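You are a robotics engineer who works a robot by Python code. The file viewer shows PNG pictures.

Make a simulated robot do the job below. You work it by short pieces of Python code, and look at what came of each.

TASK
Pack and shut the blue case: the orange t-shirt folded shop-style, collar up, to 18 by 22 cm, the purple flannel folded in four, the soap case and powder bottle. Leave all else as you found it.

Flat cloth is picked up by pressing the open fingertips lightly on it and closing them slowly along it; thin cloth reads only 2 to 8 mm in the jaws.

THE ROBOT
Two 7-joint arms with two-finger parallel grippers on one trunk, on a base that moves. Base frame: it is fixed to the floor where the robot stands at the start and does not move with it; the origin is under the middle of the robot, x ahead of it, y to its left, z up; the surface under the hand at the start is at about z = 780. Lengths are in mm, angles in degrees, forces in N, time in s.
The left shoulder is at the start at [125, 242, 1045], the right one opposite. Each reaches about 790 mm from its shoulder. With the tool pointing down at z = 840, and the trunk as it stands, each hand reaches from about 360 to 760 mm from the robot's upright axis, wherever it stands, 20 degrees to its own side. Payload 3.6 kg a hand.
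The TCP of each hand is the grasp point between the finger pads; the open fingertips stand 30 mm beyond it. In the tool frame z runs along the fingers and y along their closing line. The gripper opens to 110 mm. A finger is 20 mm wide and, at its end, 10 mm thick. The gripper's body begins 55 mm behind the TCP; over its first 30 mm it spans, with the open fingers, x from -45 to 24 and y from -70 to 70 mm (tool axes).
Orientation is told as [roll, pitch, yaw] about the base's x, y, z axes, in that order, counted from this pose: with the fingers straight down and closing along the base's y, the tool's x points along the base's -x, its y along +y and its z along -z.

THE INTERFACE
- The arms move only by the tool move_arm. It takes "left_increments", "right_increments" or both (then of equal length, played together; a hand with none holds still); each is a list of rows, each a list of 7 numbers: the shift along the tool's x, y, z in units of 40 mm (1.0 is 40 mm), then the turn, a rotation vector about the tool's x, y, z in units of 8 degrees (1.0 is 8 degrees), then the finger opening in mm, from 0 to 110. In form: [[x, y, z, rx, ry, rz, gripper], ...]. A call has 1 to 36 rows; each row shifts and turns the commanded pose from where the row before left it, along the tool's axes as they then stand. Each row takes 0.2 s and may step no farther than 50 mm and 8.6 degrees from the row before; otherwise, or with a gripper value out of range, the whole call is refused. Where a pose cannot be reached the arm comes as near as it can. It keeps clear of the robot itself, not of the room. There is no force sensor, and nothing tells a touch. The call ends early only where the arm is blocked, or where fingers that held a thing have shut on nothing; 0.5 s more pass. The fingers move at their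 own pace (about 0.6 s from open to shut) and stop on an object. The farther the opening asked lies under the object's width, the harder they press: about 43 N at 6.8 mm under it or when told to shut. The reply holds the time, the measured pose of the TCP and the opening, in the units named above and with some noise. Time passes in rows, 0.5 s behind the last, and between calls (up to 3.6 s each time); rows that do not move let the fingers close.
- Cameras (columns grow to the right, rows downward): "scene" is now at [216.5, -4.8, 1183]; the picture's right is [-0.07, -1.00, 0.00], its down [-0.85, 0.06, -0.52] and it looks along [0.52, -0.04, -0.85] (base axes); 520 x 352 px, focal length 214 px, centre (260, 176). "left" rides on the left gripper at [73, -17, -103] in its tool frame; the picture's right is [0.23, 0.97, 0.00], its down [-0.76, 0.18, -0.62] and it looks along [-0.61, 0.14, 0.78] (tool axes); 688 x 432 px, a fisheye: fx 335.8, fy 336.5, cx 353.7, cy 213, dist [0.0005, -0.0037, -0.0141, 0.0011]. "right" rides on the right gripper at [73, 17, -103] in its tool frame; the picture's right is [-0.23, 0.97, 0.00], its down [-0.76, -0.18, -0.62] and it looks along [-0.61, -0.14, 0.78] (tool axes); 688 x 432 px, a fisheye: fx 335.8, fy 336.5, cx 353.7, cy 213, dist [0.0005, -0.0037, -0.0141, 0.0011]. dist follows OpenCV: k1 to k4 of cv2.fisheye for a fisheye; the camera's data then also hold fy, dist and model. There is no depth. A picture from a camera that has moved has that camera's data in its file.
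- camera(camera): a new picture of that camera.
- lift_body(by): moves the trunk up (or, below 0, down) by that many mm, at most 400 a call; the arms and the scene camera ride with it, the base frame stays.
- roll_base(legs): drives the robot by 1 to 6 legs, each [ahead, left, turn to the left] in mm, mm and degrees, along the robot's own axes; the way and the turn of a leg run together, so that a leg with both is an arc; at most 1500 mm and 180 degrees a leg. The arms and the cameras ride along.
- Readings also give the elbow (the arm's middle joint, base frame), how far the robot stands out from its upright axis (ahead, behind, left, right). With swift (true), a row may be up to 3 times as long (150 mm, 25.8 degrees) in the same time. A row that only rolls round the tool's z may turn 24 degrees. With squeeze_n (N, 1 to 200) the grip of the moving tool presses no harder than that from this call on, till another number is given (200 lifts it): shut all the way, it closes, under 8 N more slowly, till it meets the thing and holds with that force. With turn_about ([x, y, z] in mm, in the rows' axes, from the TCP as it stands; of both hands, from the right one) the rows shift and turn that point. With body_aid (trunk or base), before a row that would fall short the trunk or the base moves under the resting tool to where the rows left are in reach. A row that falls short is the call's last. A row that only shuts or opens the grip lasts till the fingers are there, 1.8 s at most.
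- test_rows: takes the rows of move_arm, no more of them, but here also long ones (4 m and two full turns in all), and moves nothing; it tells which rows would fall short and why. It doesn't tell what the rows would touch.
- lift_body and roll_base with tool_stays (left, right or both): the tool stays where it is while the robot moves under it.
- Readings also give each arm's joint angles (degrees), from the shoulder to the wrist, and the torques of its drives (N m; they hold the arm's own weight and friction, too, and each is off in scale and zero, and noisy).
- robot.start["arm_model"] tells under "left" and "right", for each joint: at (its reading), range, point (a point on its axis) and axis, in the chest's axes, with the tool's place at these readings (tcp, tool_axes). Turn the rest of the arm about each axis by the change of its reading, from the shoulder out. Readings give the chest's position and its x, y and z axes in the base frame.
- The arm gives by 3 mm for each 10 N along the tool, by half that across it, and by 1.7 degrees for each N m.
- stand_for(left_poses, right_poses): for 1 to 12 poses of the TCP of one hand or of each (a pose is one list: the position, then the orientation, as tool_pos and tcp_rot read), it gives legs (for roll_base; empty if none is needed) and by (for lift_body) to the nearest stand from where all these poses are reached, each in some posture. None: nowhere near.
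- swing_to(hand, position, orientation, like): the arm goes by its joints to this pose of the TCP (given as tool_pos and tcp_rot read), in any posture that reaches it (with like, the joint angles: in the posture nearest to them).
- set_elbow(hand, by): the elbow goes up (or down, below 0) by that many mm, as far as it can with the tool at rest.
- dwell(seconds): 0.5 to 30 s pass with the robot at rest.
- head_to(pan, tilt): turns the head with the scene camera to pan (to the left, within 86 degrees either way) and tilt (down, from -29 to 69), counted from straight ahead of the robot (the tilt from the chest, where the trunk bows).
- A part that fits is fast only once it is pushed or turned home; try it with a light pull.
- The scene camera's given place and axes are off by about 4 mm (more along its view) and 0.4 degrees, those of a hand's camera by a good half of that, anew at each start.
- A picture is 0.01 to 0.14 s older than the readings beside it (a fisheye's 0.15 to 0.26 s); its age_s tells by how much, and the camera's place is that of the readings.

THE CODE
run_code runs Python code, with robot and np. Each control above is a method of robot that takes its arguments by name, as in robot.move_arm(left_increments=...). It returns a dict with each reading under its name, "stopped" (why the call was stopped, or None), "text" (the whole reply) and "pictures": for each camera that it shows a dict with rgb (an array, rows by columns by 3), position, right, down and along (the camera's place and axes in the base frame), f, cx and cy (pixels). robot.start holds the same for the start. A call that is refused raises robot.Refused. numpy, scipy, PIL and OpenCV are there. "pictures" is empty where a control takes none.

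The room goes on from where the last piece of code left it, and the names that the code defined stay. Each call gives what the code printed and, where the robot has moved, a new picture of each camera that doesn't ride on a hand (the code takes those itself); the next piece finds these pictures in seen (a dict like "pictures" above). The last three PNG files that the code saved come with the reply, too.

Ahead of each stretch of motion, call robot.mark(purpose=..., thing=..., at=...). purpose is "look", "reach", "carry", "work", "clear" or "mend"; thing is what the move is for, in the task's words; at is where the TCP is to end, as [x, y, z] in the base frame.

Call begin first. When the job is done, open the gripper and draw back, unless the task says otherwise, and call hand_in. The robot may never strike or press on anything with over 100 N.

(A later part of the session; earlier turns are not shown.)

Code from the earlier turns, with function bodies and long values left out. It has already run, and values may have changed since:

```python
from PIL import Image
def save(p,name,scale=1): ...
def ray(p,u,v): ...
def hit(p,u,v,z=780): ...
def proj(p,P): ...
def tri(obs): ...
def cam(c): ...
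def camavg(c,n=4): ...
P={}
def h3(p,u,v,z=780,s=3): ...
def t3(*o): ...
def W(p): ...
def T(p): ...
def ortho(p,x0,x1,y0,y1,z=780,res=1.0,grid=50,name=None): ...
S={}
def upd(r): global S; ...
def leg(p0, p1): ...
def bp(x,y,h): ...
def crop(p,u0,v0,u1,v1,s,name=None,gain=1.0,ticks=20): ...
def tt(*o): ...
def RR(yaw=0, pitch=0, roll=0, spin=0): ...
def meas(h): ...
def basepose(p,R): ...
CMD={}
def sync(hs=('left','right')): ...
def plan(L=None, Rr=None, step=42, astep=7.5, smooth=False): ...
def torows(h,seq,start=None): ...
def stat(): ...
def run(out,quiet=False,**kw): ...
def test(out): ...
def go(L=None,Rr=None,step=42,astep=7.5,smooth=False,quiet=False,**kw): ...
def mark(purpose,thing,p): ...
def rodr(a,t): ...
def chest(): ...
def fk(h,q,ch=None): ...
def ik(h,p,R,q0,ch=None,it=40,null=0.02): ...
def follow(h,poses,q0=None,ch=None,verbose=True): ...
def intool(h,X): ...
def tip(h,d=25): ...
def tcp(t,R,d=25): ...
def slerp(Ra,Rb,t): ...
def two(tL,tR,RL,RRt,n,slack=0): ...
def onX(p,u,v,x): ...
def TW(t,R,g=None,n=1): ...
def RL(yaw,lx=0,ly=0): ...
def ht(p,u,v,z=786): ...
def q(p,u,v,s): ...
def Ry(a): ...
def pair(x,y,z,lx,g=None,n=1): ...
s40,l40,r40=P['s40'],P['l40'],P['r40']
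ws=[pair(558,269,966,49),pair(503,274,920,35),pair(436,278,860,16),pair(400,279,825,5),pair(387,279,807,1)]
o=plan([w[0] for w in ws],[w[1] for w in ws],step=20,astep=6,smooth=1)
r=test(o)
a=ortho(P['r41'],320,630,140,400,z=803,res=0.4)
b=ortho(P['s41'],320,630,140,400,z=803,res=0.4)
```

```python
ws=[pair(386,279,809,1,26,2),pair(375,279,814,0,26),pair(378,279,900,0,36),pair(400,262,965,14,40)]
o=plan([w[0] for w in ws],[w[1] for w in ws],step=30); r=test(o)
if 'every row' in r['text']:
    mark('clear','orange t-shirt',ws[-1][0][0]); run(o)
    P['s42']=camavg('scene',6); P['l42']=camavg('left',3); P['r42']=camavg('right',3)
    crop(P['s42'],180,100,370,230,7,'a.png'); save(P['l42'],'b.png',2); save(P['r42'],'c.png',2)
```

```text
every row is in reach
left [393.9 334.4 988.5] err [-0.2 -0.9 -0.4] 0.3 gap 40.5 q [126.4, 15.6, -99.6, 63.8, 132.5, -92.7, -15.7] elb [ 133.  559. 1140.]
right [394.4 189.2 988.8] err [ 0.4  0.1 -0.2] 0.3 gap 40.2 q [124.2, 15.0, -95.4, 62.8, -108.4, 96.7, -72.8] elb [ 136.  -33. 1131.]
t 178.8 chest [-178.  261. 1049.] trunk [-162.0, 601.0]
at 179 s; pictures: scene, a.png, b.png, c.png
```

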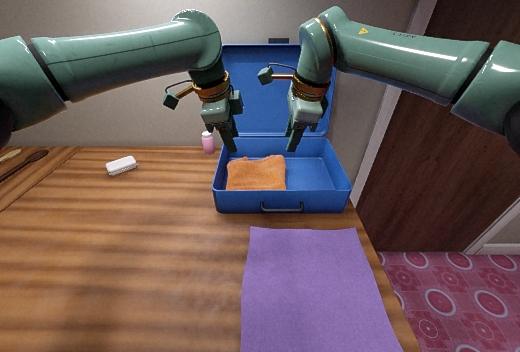

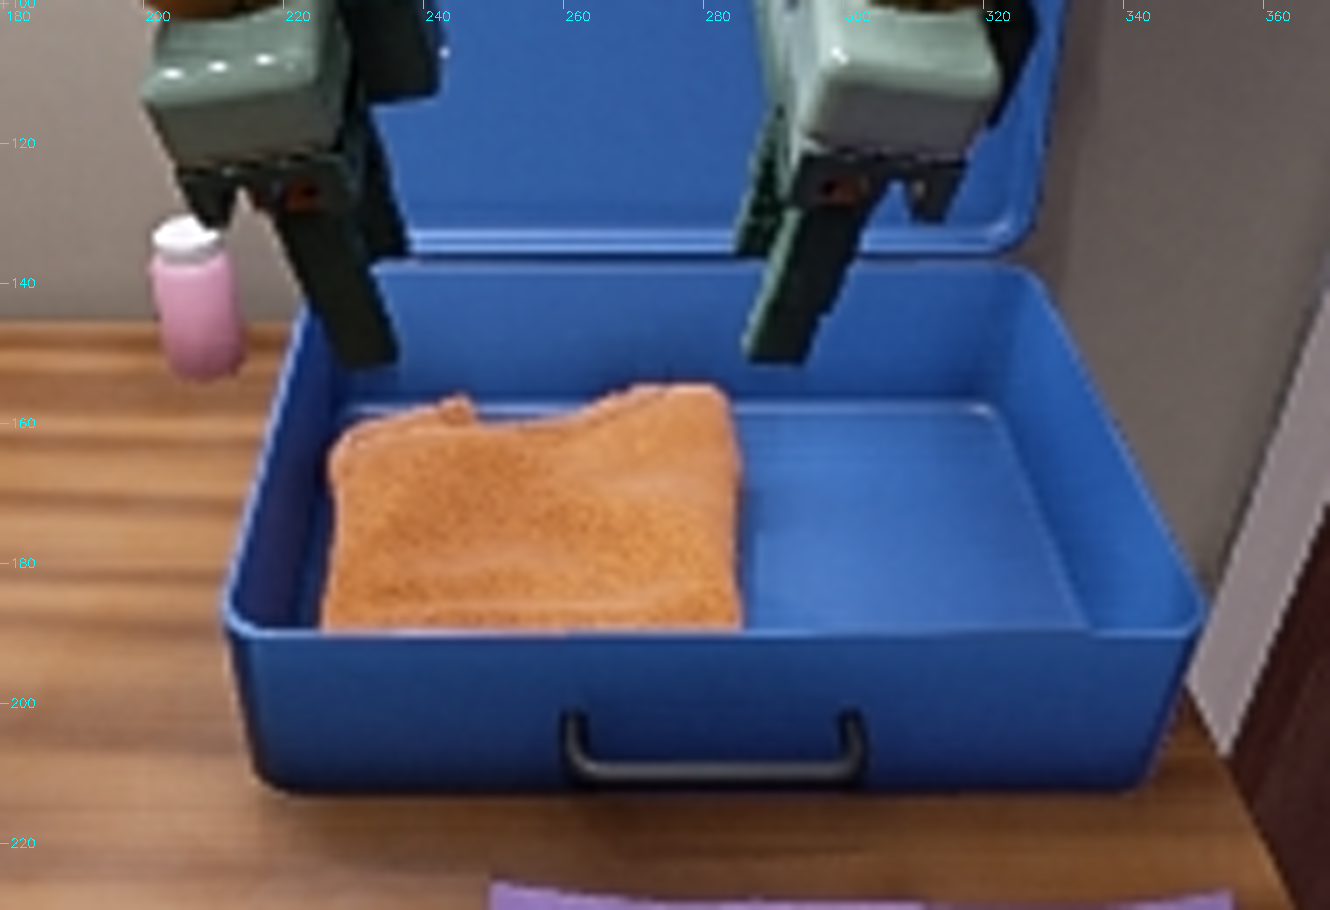

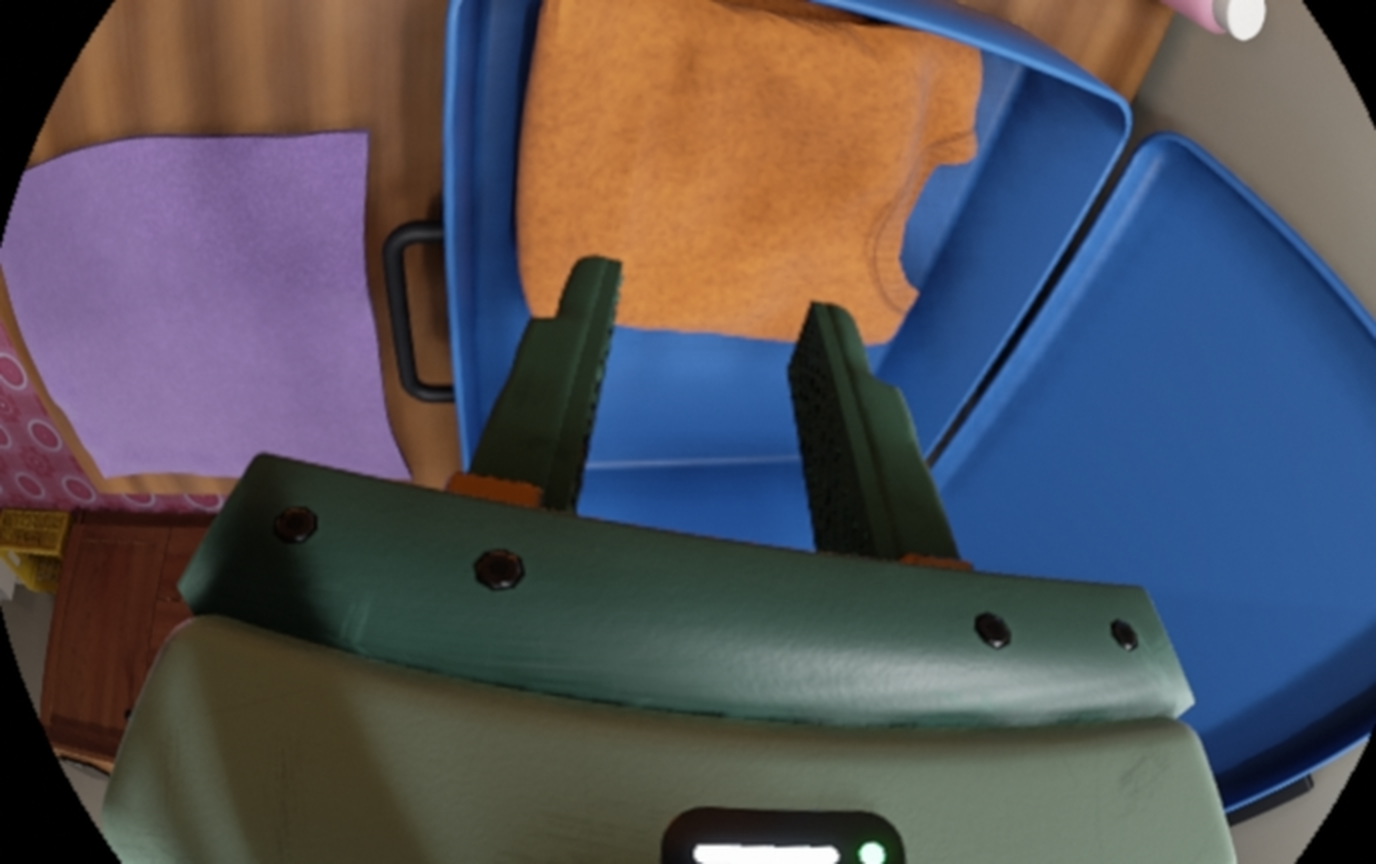

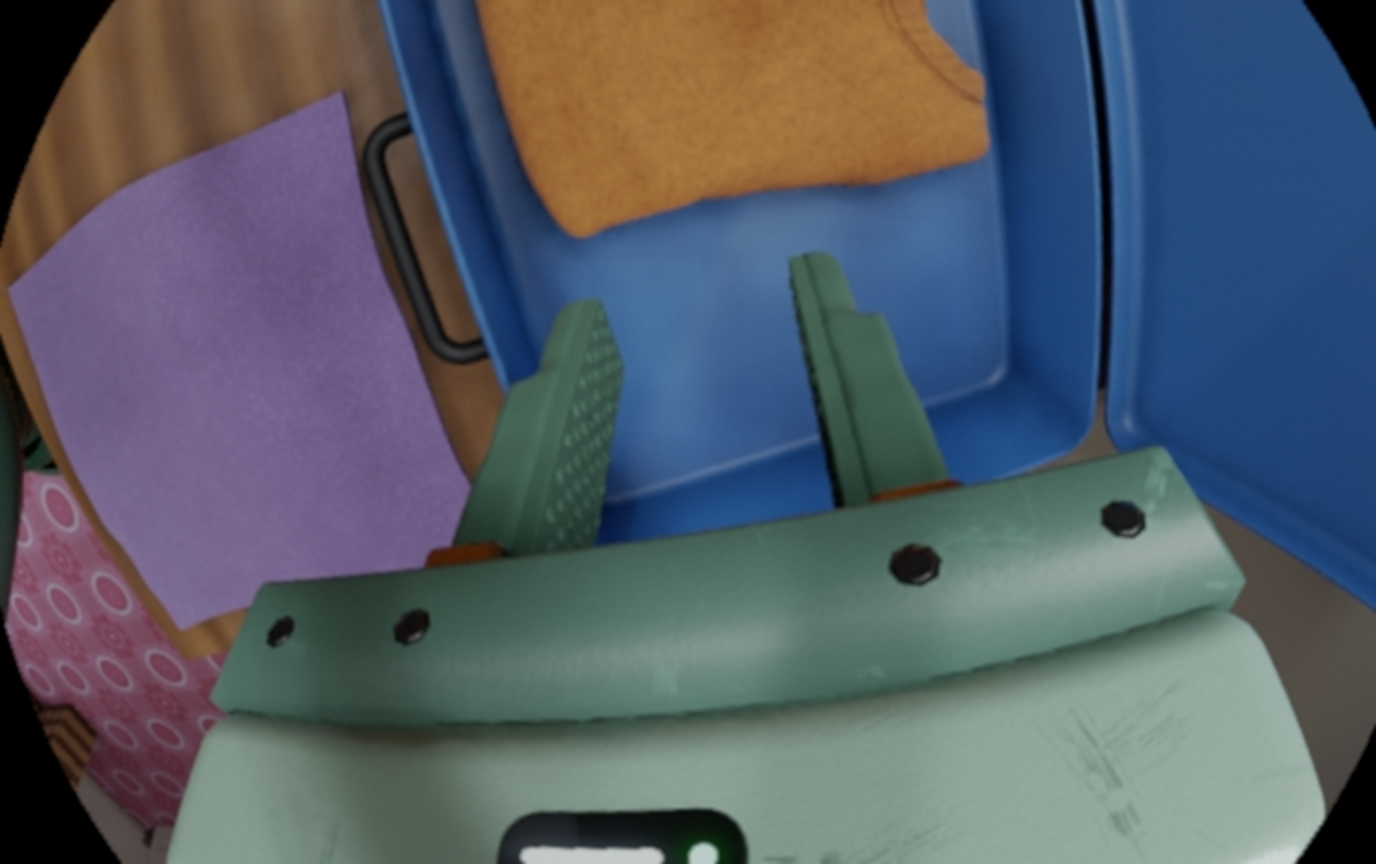

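```python
P['l42']=camavg('left',8); s42,l42,r42=P['s42'],P['l42'],P['r42']
crop(l42,380,0,520,190,6,'a.png',1.2,10)
print('shoulder R',tt(q(l42,884,343,2),q(r42,987,157,2),(s42,283,155.5)))
print('neck R',tt(q(l42,918,294,2),q(r42,982,76,2),(s42,271,155)))
print('neck L',tt(q(l42,972,160,2),(s42,246,157)))
print('shoulder L',tt(q(l42,978,50,2),(s42,229,161.5)))
print('fold R',tt(q(l42,531,316,2),q(r42,577,238,2)))
print('scoop',tt(q(l42,901,250,2),q(r42,930,20,2)))
a=ortho(l42,320,630,140,400,z=803,res=0.4); b=ortho(r42,320,630,140,400,z=803,res=0.4)
Image.fromarray(np.hstack([a,b])).save('b.png')
```

```text
shoulder R (array([583.3, 182.9, 802.7]), [0.7, 3.6, 3.9])
neck R (array([586.3, 225.3, 804. ]), [1.5, 4.0, 4.1])
neck L (array([590.4, 310.6, 791.9]), [1.4, 1.4])
shoulder L (array([567.1, 369.6, 788.2]), [2.0, 2.0])
fold R (array([371.1, 193.1, 802.3]), [1.5, 1.5])
scoop (array([554.9, 259.7, 812.7]), [0.5, 0.5])
at 179 s; pictures: a.png, b.png
```

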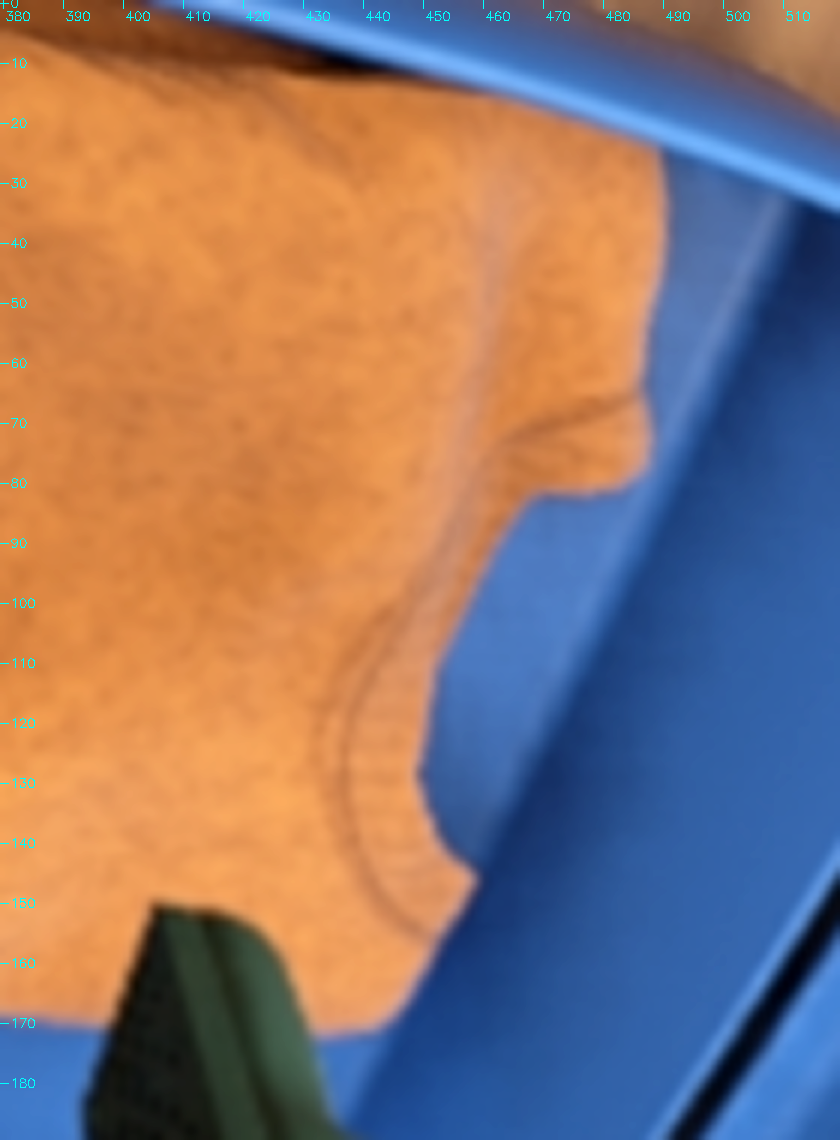

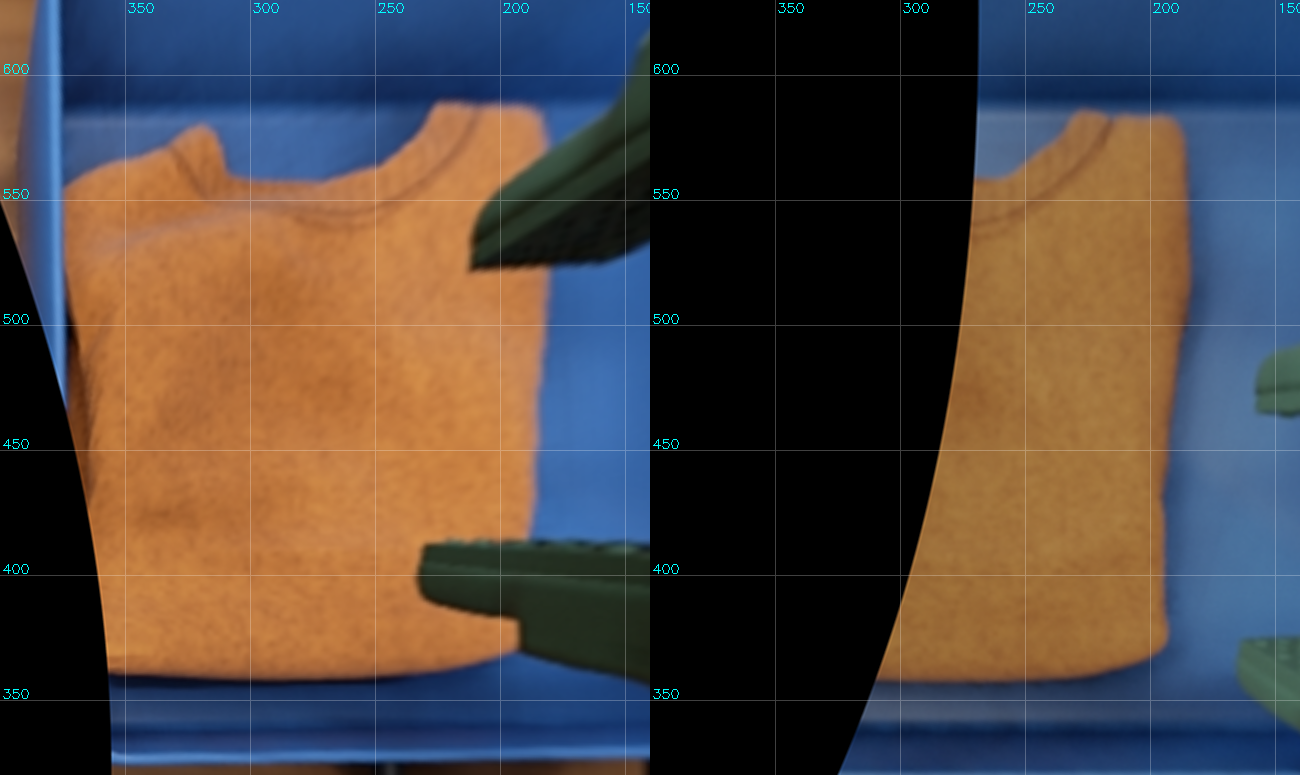

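```python
for lx in(35,50,65,80):
    R=RL(-180,lx,0)
    for hand in('left','right'):
        r=robot.stand_for(**{hand+'_poses':[basepose([652,455,838],R)]}); print('bottle',lx,hand,r['text'][:200])
for lx in(0,20,35):
    r=robot.stand_for(left_poses=[basepose([537,724,815],RL(-180,lx,0))]); print('soap',lx,r['text'][:200])
ortho(P['s42'],0,340,0,340,z=782,res=0.4,name='a.png')
a=ortho(l42,0,340,0,340,z=783,res=0.55); b=ortho(r42,0,340,0,340,z=783,res=0.55)
Image.fromarray(np.hstack([a,b])).save('b.png')
```

```text
bottle 35 left legs: [[675.0, -525.0, 0.0]]
by: 0.0
bottle 35 right legs: [[0.0, 75.0, 0.0], [0.0, 0.0, 60.0]]
by: -100.0
bottle 50 left legs: [[0.0, 0.0, -30.0]]
by: -100.0
bottle 50 right legs: [[0.0, 150.0, 0.0], [0.0, 0.0, 60.0]]
by: -100.0
bottle 65 left legs: [[0.0, 0.0, -30.0]]
by: -100.0
bottle 65 right legs: [[0.0, 75.0, 0.0], [0.0, 0.0, 60.0]]
by: -100.0
bottle 80 left legs: [[0.0, 0.0, -30.0]]
by: -100.0
bottle 80 right legs: [[0.0, 0.0, 60.0]]
by: -100.0
soap 0 legs: [[0.0, 300.0, 0.0], [0.0, 0.0, -30.0]]
by: -100.0
soap 20 legs: [[0.0, 300.0, 0.0], [0.0, 0.0, -30.0]]
by: -100.0
soap 35 legs: [[0.0, 150.0, 0.0], [0.0, 0.0, -30.0]]
by: -100.0
at 179 s; pictures: scene, a.png, b.png
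```

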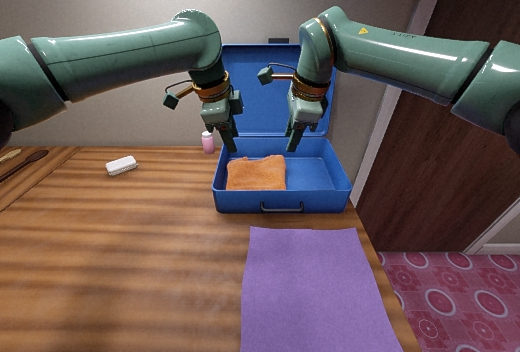

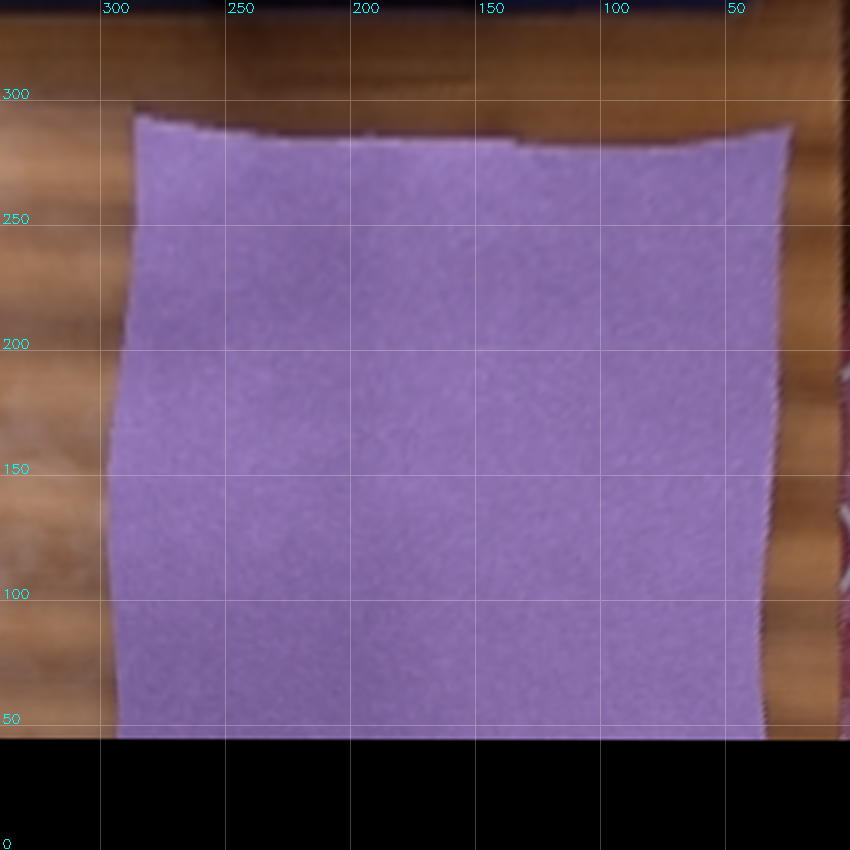

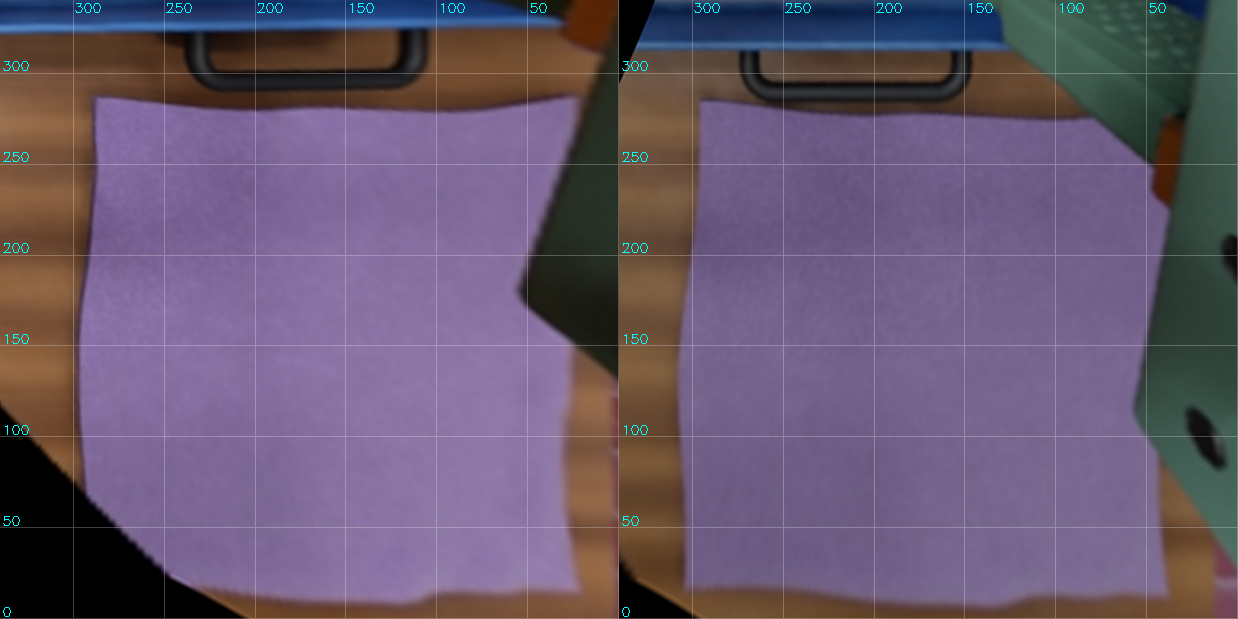

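```python
mark('reach','purple flannel',[35,275,813])
upd(robot.head_to(pan=0,tilt=58))
r=upd(robot.roll_base(legs=[[-30,-97,0]])); sync(); print(T(list(S['robot x, y, heading'][:2])+[0]),S['robot x, y, heading'])
RLa=RL(-90,2,0); RRa=RL(-90,2,0)
Lw=[([200,268,950],RL(-90,8,-4),40),([38,276,862],RLa,40)]
Rw=[([200,62,950],RL(-90,8,4),40),([38,48,862],RRa,40)]
follow('left',Lw+[([33,276,812],RLa)]); follow('right',Rw+[([33,48,812],RRa)])
o=plan(Lw,Rw,step=42,smooth=1); r=test(o)
if 'every row' in r['text']:
    run(o)
    P['s43']=camavg('scene',4); P['l43']=camavg('left',2); P['r43']=camavg('right',2)
    save(P['s43'],'a.png',2); save(P['l43'],'b.png',1.5); save(P['r43'],'c.png',1.5)
```

```text
[-316.83562831  163.84042429    0.        ] [378.7, 432.9, -68.3]
left [200. 268. 950.] err 0.0 [ 132.   32. -102.  109.  132.  -95.   13.] elb [  67.  550. 1153.]
left [ 38. 276. 862.] err 0.0 [ 128.   32. -107.  141.  120.  -88.   41.] elb [  75.  551. 1131.]
left [ 33. 276. 812.] err 0.0 [ 118.   31. -110.  141.  108.  -89.   46.] elb [  89.  546. 1085.]
right [200.  62. 950.] err 0.0 [ 127.   33.  -96.  109. -111.  101.  -45.] elb [  74. -223. 1133.]
right [ 38.  48. 862.] err 0.0 [ 119.   36.  -99.  142. -118.   98.  -15.] elb [  78. -235. 1094.]
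right [ 33.  48. 812.] err 0.0 [ 114.   34. -107.  142. -127.   93.  -10.] elb [  85. -228. 1068.]
every row is in reach
left [ 36.4 276.  862.2] err [-1.6 -0.   0.2] 0.3 gap 40.5 q [133.6, 30.8, -112.6, 141.5, 118.8, -80.5, 38.6] elb [  67.  542. 1159.]
right [ 37.   46.5 861.7] err [-1.  -1.5 -0.3] 0.6 gap 40.2 q [117.2, 36.0, -97.4, 142.2, -119.4, 99.9, -15.0] elb [  77. -238. 1087.]
t 183.8 chest [-208.  164. 1049.] trunk [-162.0, 601.0]
at 184 s; pictures: scene, a.png, b.png, c.png
```

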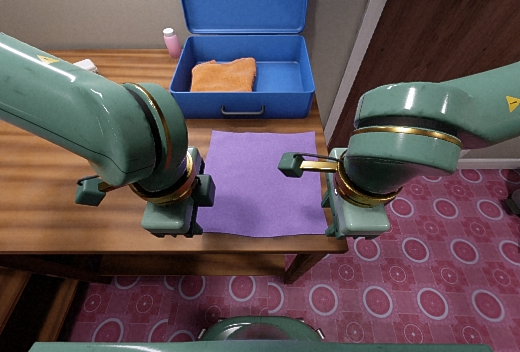

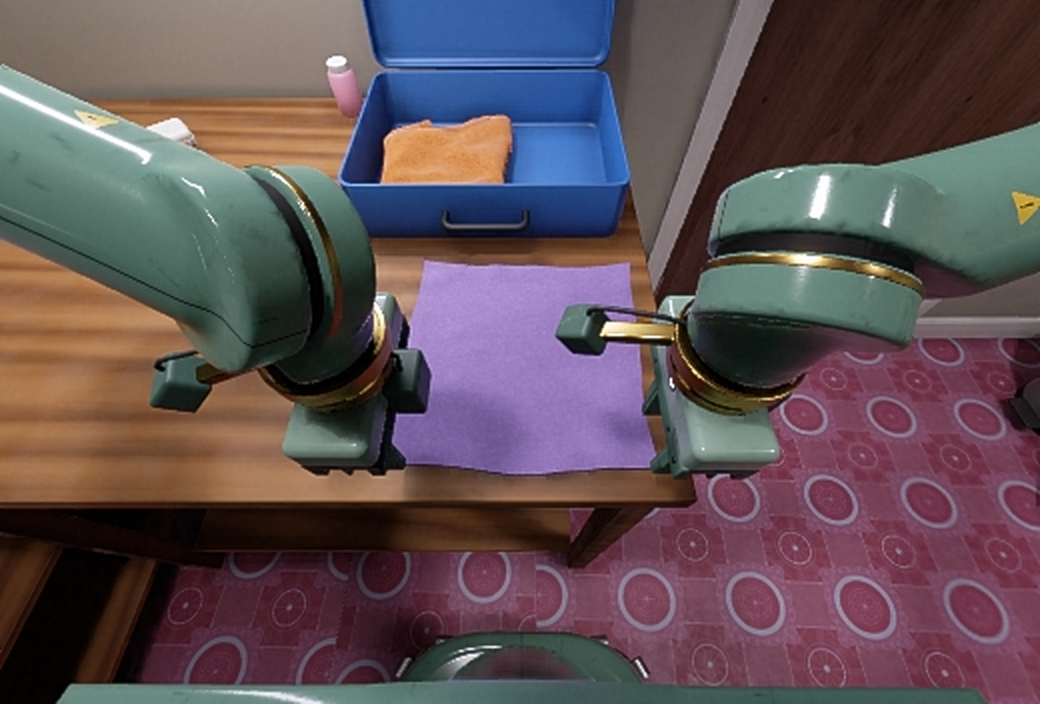

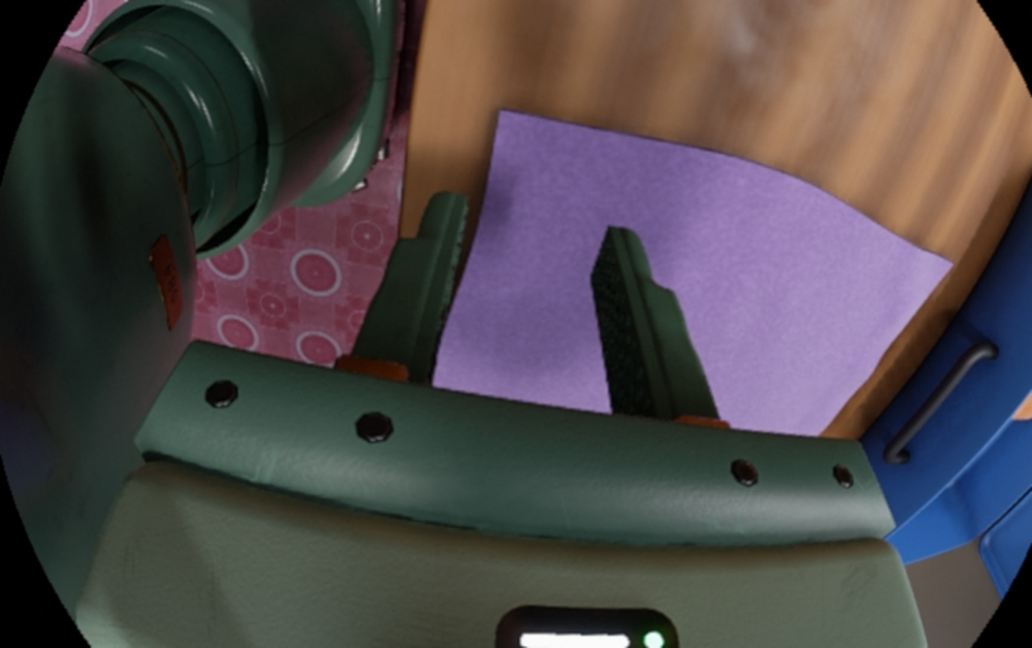

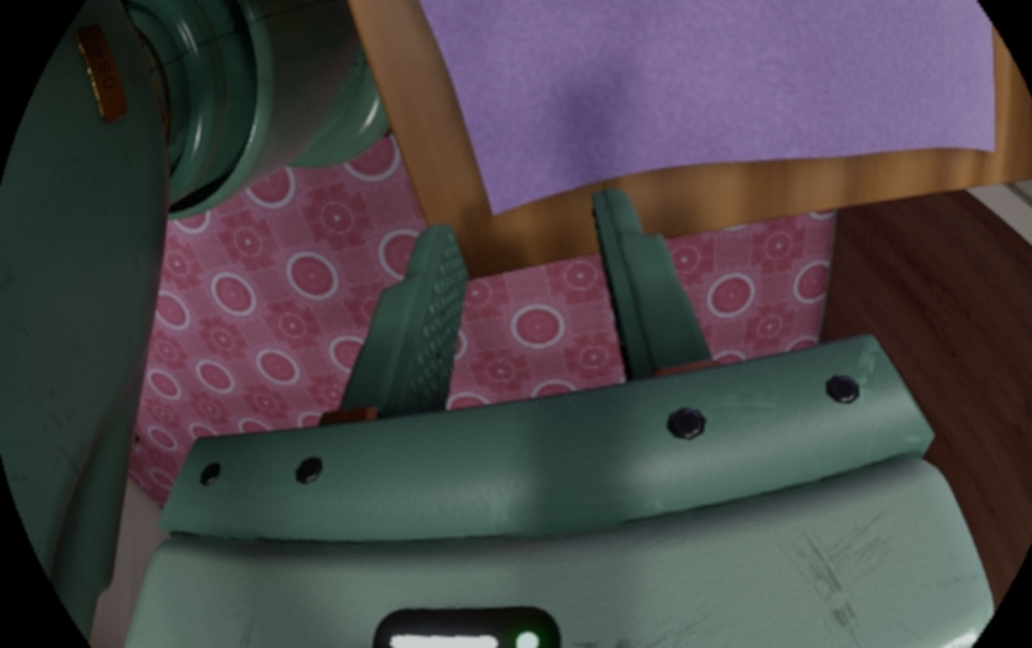

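```python
l43,r43=P['l43'],P['r43']
FL=ht(*q(l43,500,110,1.5),784); FR=ht(*q(r43,493,214,1.5),784); BL=ht(*q(l43,952,263,1.5),784); BR=ht(*q(r43,994,151,1.5),784)
print(FL,FR,BL,BR, [ht(*q(P['s43'],u,v,2),782) for u,v in[(424,261),(629,263)]])
tl=np.array([FL[0]+11,FL[1]-17,783.]); tr=np.array([FR[0]+11,FR[1]+17,782.])
Lw=[(tl-RLa[:,2]*30+[0,0,12],RLa,40),(tl-RLa[:,2]*30+[0,0,-1],RLa,40,2)]
Rw=[(tr-RRa[:,2]*30+[0,0,12],RRa,40),(tr-RRa[:,2]*30+[0,0,-1],RRa,40,2)]
print(Lw[-1][0],Rw[-1][0])
o=plan(Lw,Rw,step=25); r=test(o)
if 'every row' in r['text']:
    run(o); P['l44']=cam('left'); P['r44']=cam('right'); save(P['l44'],'a.png',1.5); save(P['r44'],'b.png',1.5)
```

```text
[ 22.4 299.7 784. ] [ 22.   37.1 784. ] [286.9 298.  784. ] [290.7  28.6 784. ] [array([291.8, 286.7, 782. ]), array([288.1,  25. , 782. ])]
[ 32.3530151  282.7        811.98172481] [ 31.9530151   54.1        810.98172481]
every row is in reach
left [ 30.9 282.3 814.2] err [-1.5 -0.4  2.2] 0.4 gap 40.5 q [126.1, 30.1, -117.9, 142.5, 105.8, -79.1, 42.8] elb [  82.  540. 1122.]
right [ 31.   53.6 814.1] err [-1.  -0.5  3.1] 0.7 gap 40.5 q [111.1, 33.2, -103.7, 141.8, -129.1, 97.0, -10.0] elb [  87. -225. 1056.]
t 185.0 chest [-209.  164. 1050.] trunk [-162.0, 601.0]
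at 185 s; pictures: scene, a.png, b.png
```

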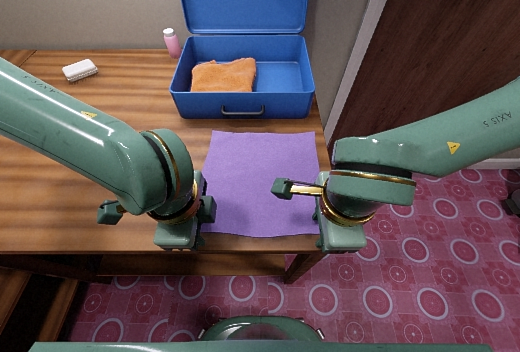

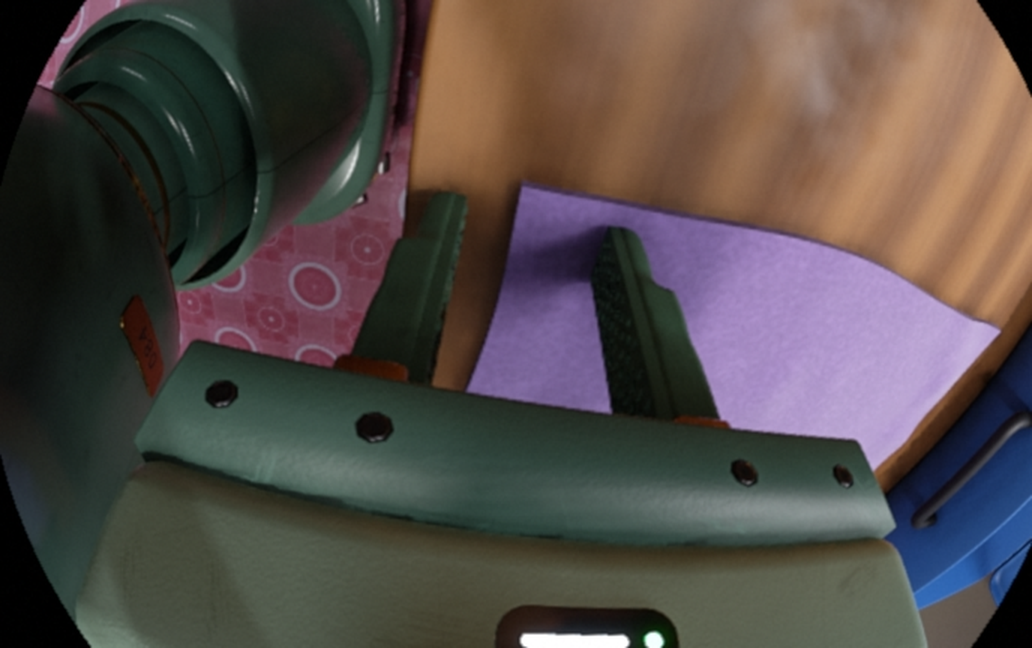

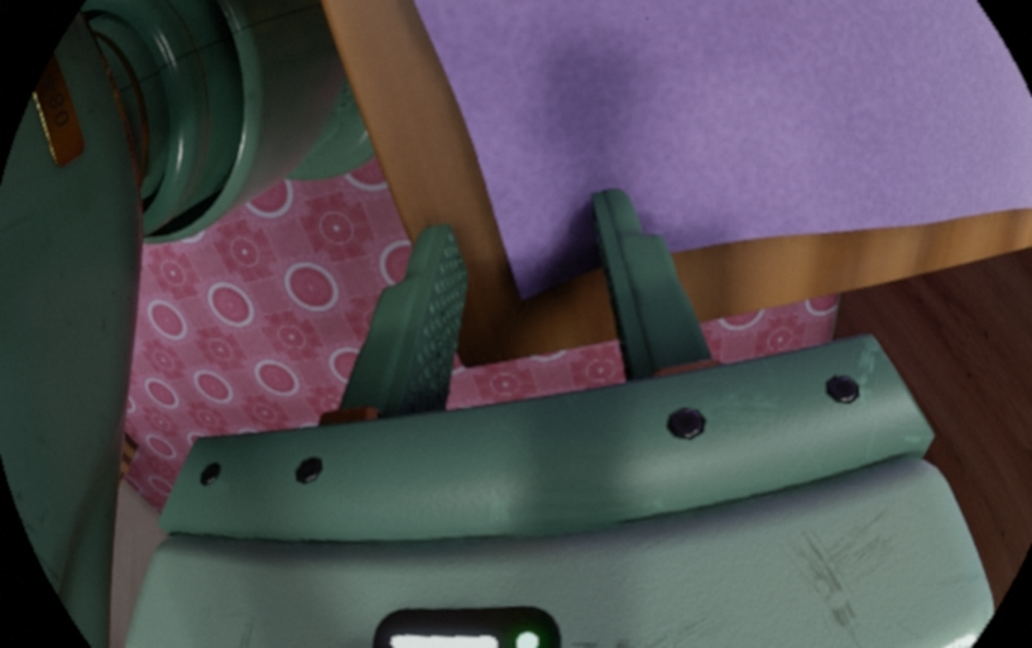

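```python
pL=CMD['left'][0]+[14,0,-0.5]; pR=CMD['right'][0]+[14,0,0]
mark('work','purple flannel',pL)
go([(pL,None,13,5),(None,None,0,1)],[(pR,None,13,5),(None,None,0,1)])
P['l45']=cam('left'); P['r45']=cam('right'); save(P['l45'],'a.png',1.5); save(P['r45'],'b.png',1.5)
print(tip('left'),tip('right'))
print(ht(*q(P['l44'],523,183,1.5),784),ht(*q(P['r44'],522,300,1.5),784),ht(*q(P['l44'],1001,331,1.5),784))
```

```text
left [ 44.6 281.9 814.8] err [-1.8 -0.8  3.3] 0.4 gap 3.9 q [125.9, 31.0, -117.6, 140.0, 107.0, -79.0, 39.0] elb [  80.  545. 1121.]
right [ 44.2  53.5 814.9] err [-1.8 -0.6  3.9] 0.5 gap 3.9 q [111.7, 33.7, -103.7, 139.3, -127.7, 96.4, -13.4] elb [  85. -227. 1058.]
t 186.9 chest [-209.  164. 1049.] trunk [-162.0, 601.0]
[ 47.22550252 282.7        786.49695414] [ 46.82550252  54.1        785.99695414]
[ 26.  299.4 784. ] [ 23.9  33.8 784. ] [298.4 295.6 784. ]
at 187 s; pictures: scene, a.png, b.png
```

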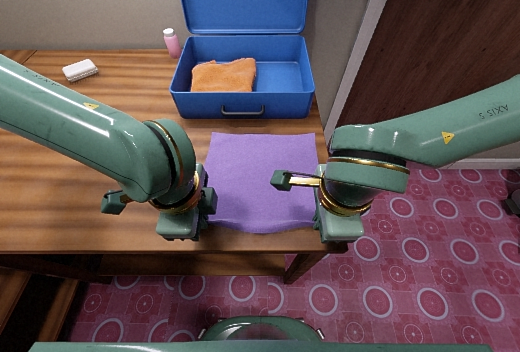

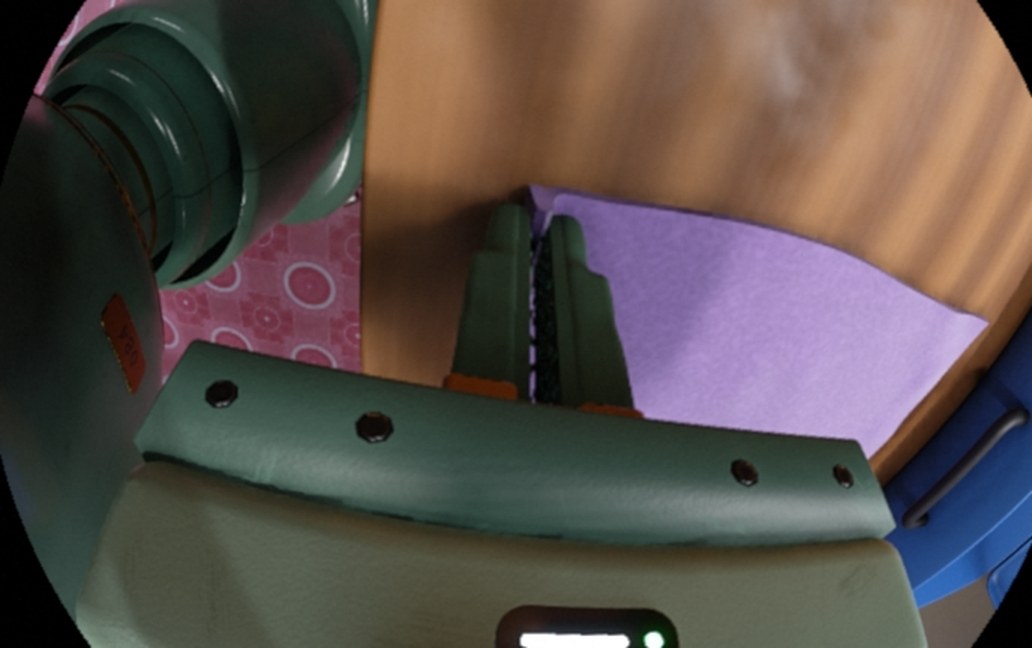

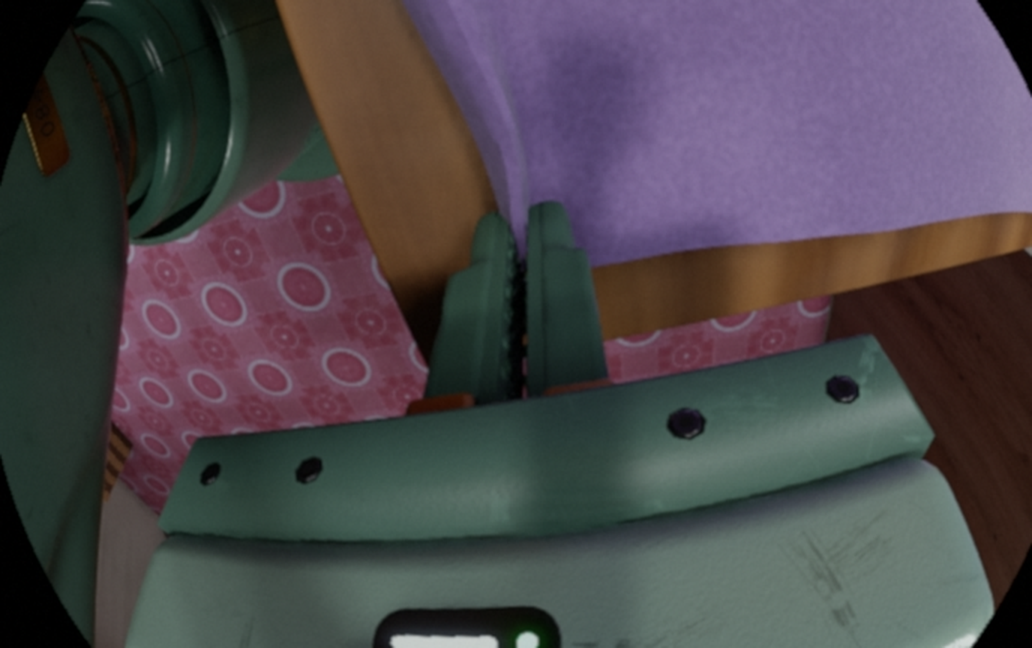

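```python
pts=[(60,0,830),(103,-1,872),(153,-2,884),(205,-3,866),(243,-4,828),(258,-4,800)]
Lw=[TW([x,282.7+dy,z],RL(-90,0,0)) for x,dy,z in pts]; Rw=[TW([x,54+dy*1.2,z],RL(-90,0,0)) for x,dy,z in pts]
o=plan(Lw,Rw,step=26,smooth=1); r=test(o)
if 'every row' in r['text']:
    mark('work','purple flannel',Lw[-1][0]); run(o)
    P['s46']=camavg('scene',4); P['l46']=camavg('left',2); P['r46']=camavg('right',2)
    ortho(P['s46'],100,340,0,340,z=785,res=0.4,name='a.png'); save(P['l46'],'b.png',1.5); save(P['r46'],'c.png',1.5)
```

```text
every row is in reach
left [257.2 277.5 826.2] err [-0.8 -1.2  1.2] 0.3 gap 3.9 q [118.7, 24.5, -111.4, 90.3, 126.2, -87.5, -2.4] elb [ 101.  511. 1092.]
right [257.5  48.1 825.1] err [-0.5 -1.1  0.1] 0.4 gap 3.9 q [113.0, 26.5, -103.4, 90.4, -113.0, 94.3, -55.5] elb [ 101. -192. 1067.]
t 190.5 chest [-208.  164. 1050.] trunk [-162.0, 601.0]
at 190 s; pictures: scene, a.png, b.png, c.png
```

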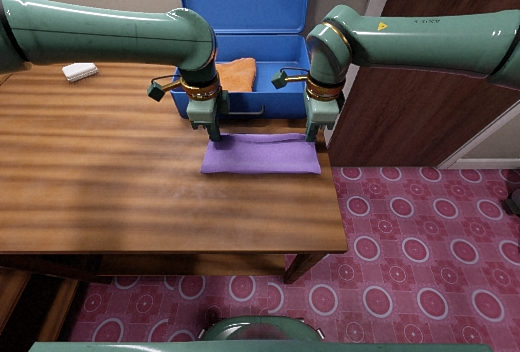

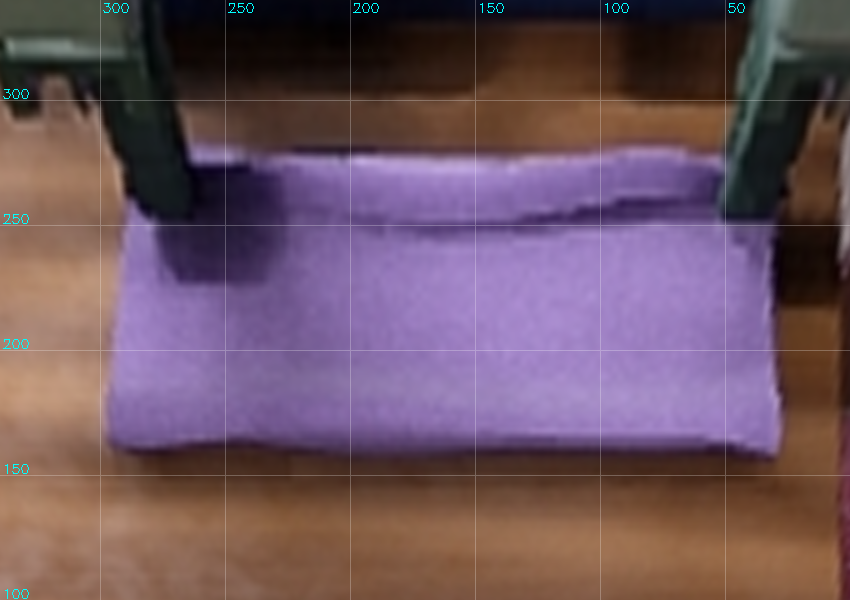

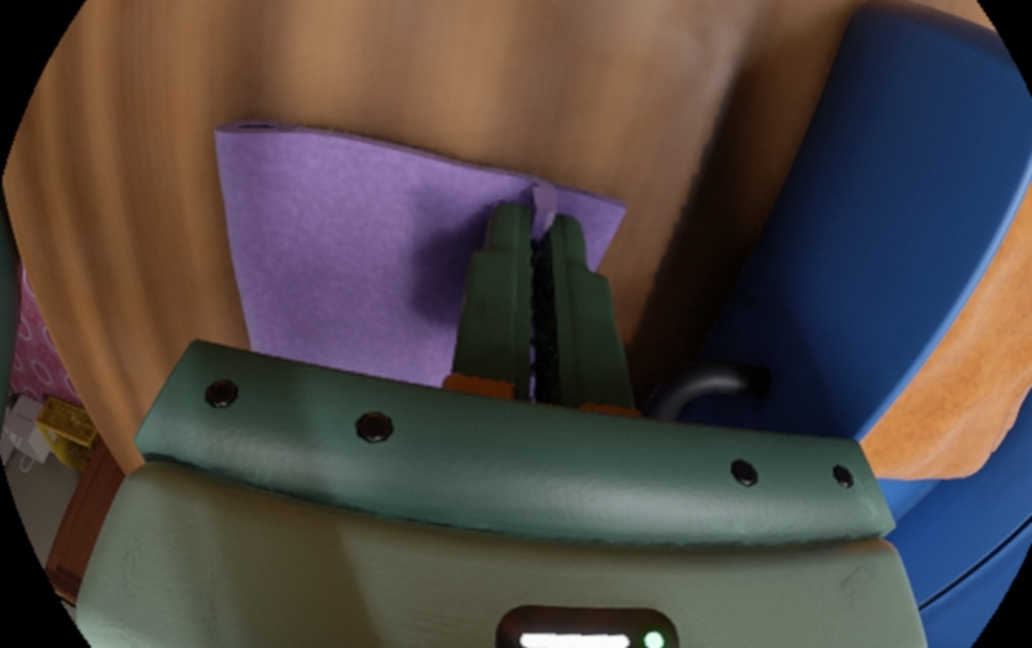

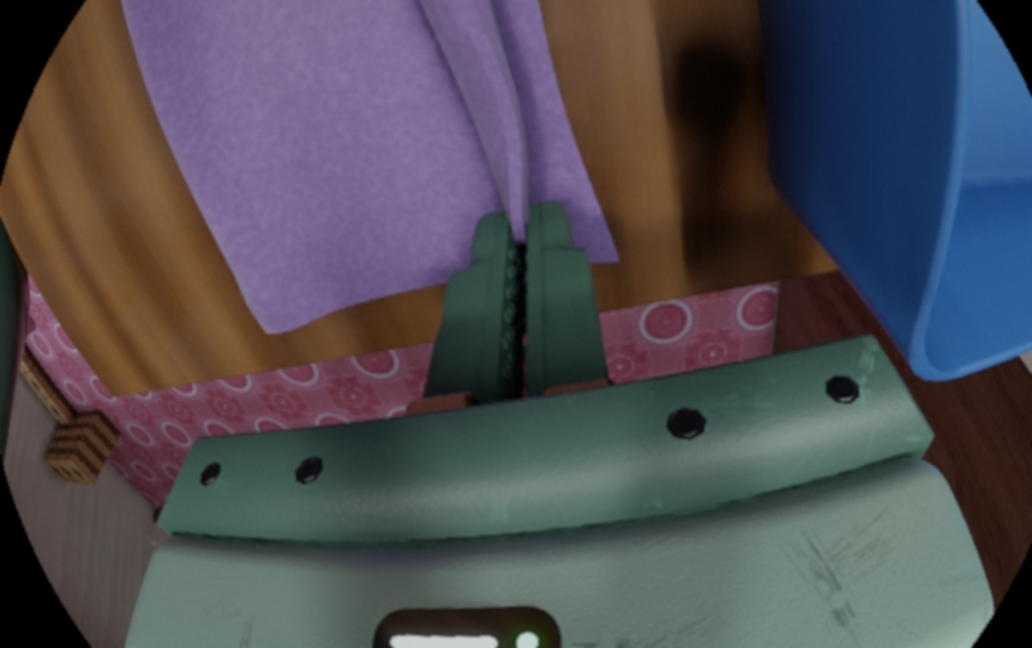

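```python
pts=[(257,799,26,2),(283,798,26,3),(280,850,30,1),(235,885,40,1)]
Lw=[TW([x,278.7,z],RL(-90,0,0),g,n) for x,z,g,n in pts]; Rw=[TW([x,49,z],RL(-90,0,0),g,n) for x,z,g,n in pts]
mark('clear','purple flannel',Lw[-1][0]); go(Lw,Rw,step=30)
P['s47']=camavg('scene',4); P['l47']=camavg('left',2); P['r47']=camavg('right',2)
ortho(P['s47'],100,340,0,340,z=786,res=0.4,name='a.png'); save(P['l47'],'b.png',1.5); save(P['r47'],'c.png',1.5)
```

```text
left [234.2 277.8 910. ] err [-0.8 -0.9  0. ] 0.2 gap 39.9 q [129.9, 26.7, -110.1, 96.1, 137.6, -94.4, 2.4] elb [  83.  521. 1146.]
right [233.8  47.4 910.2] err [-1.2 -1.6  0.2] 0.4 gap 39.9 q [123.2, 29.1, -100.8, 96.7, -108.8, 102.7, -56.3] elb [  88. -205. 1116.]
t 193.0 chest [-207.  164. 1049.] trunk [-162.0, 601.0]
at 193 s; pictures: scene, a.png, b.png, c.png
```

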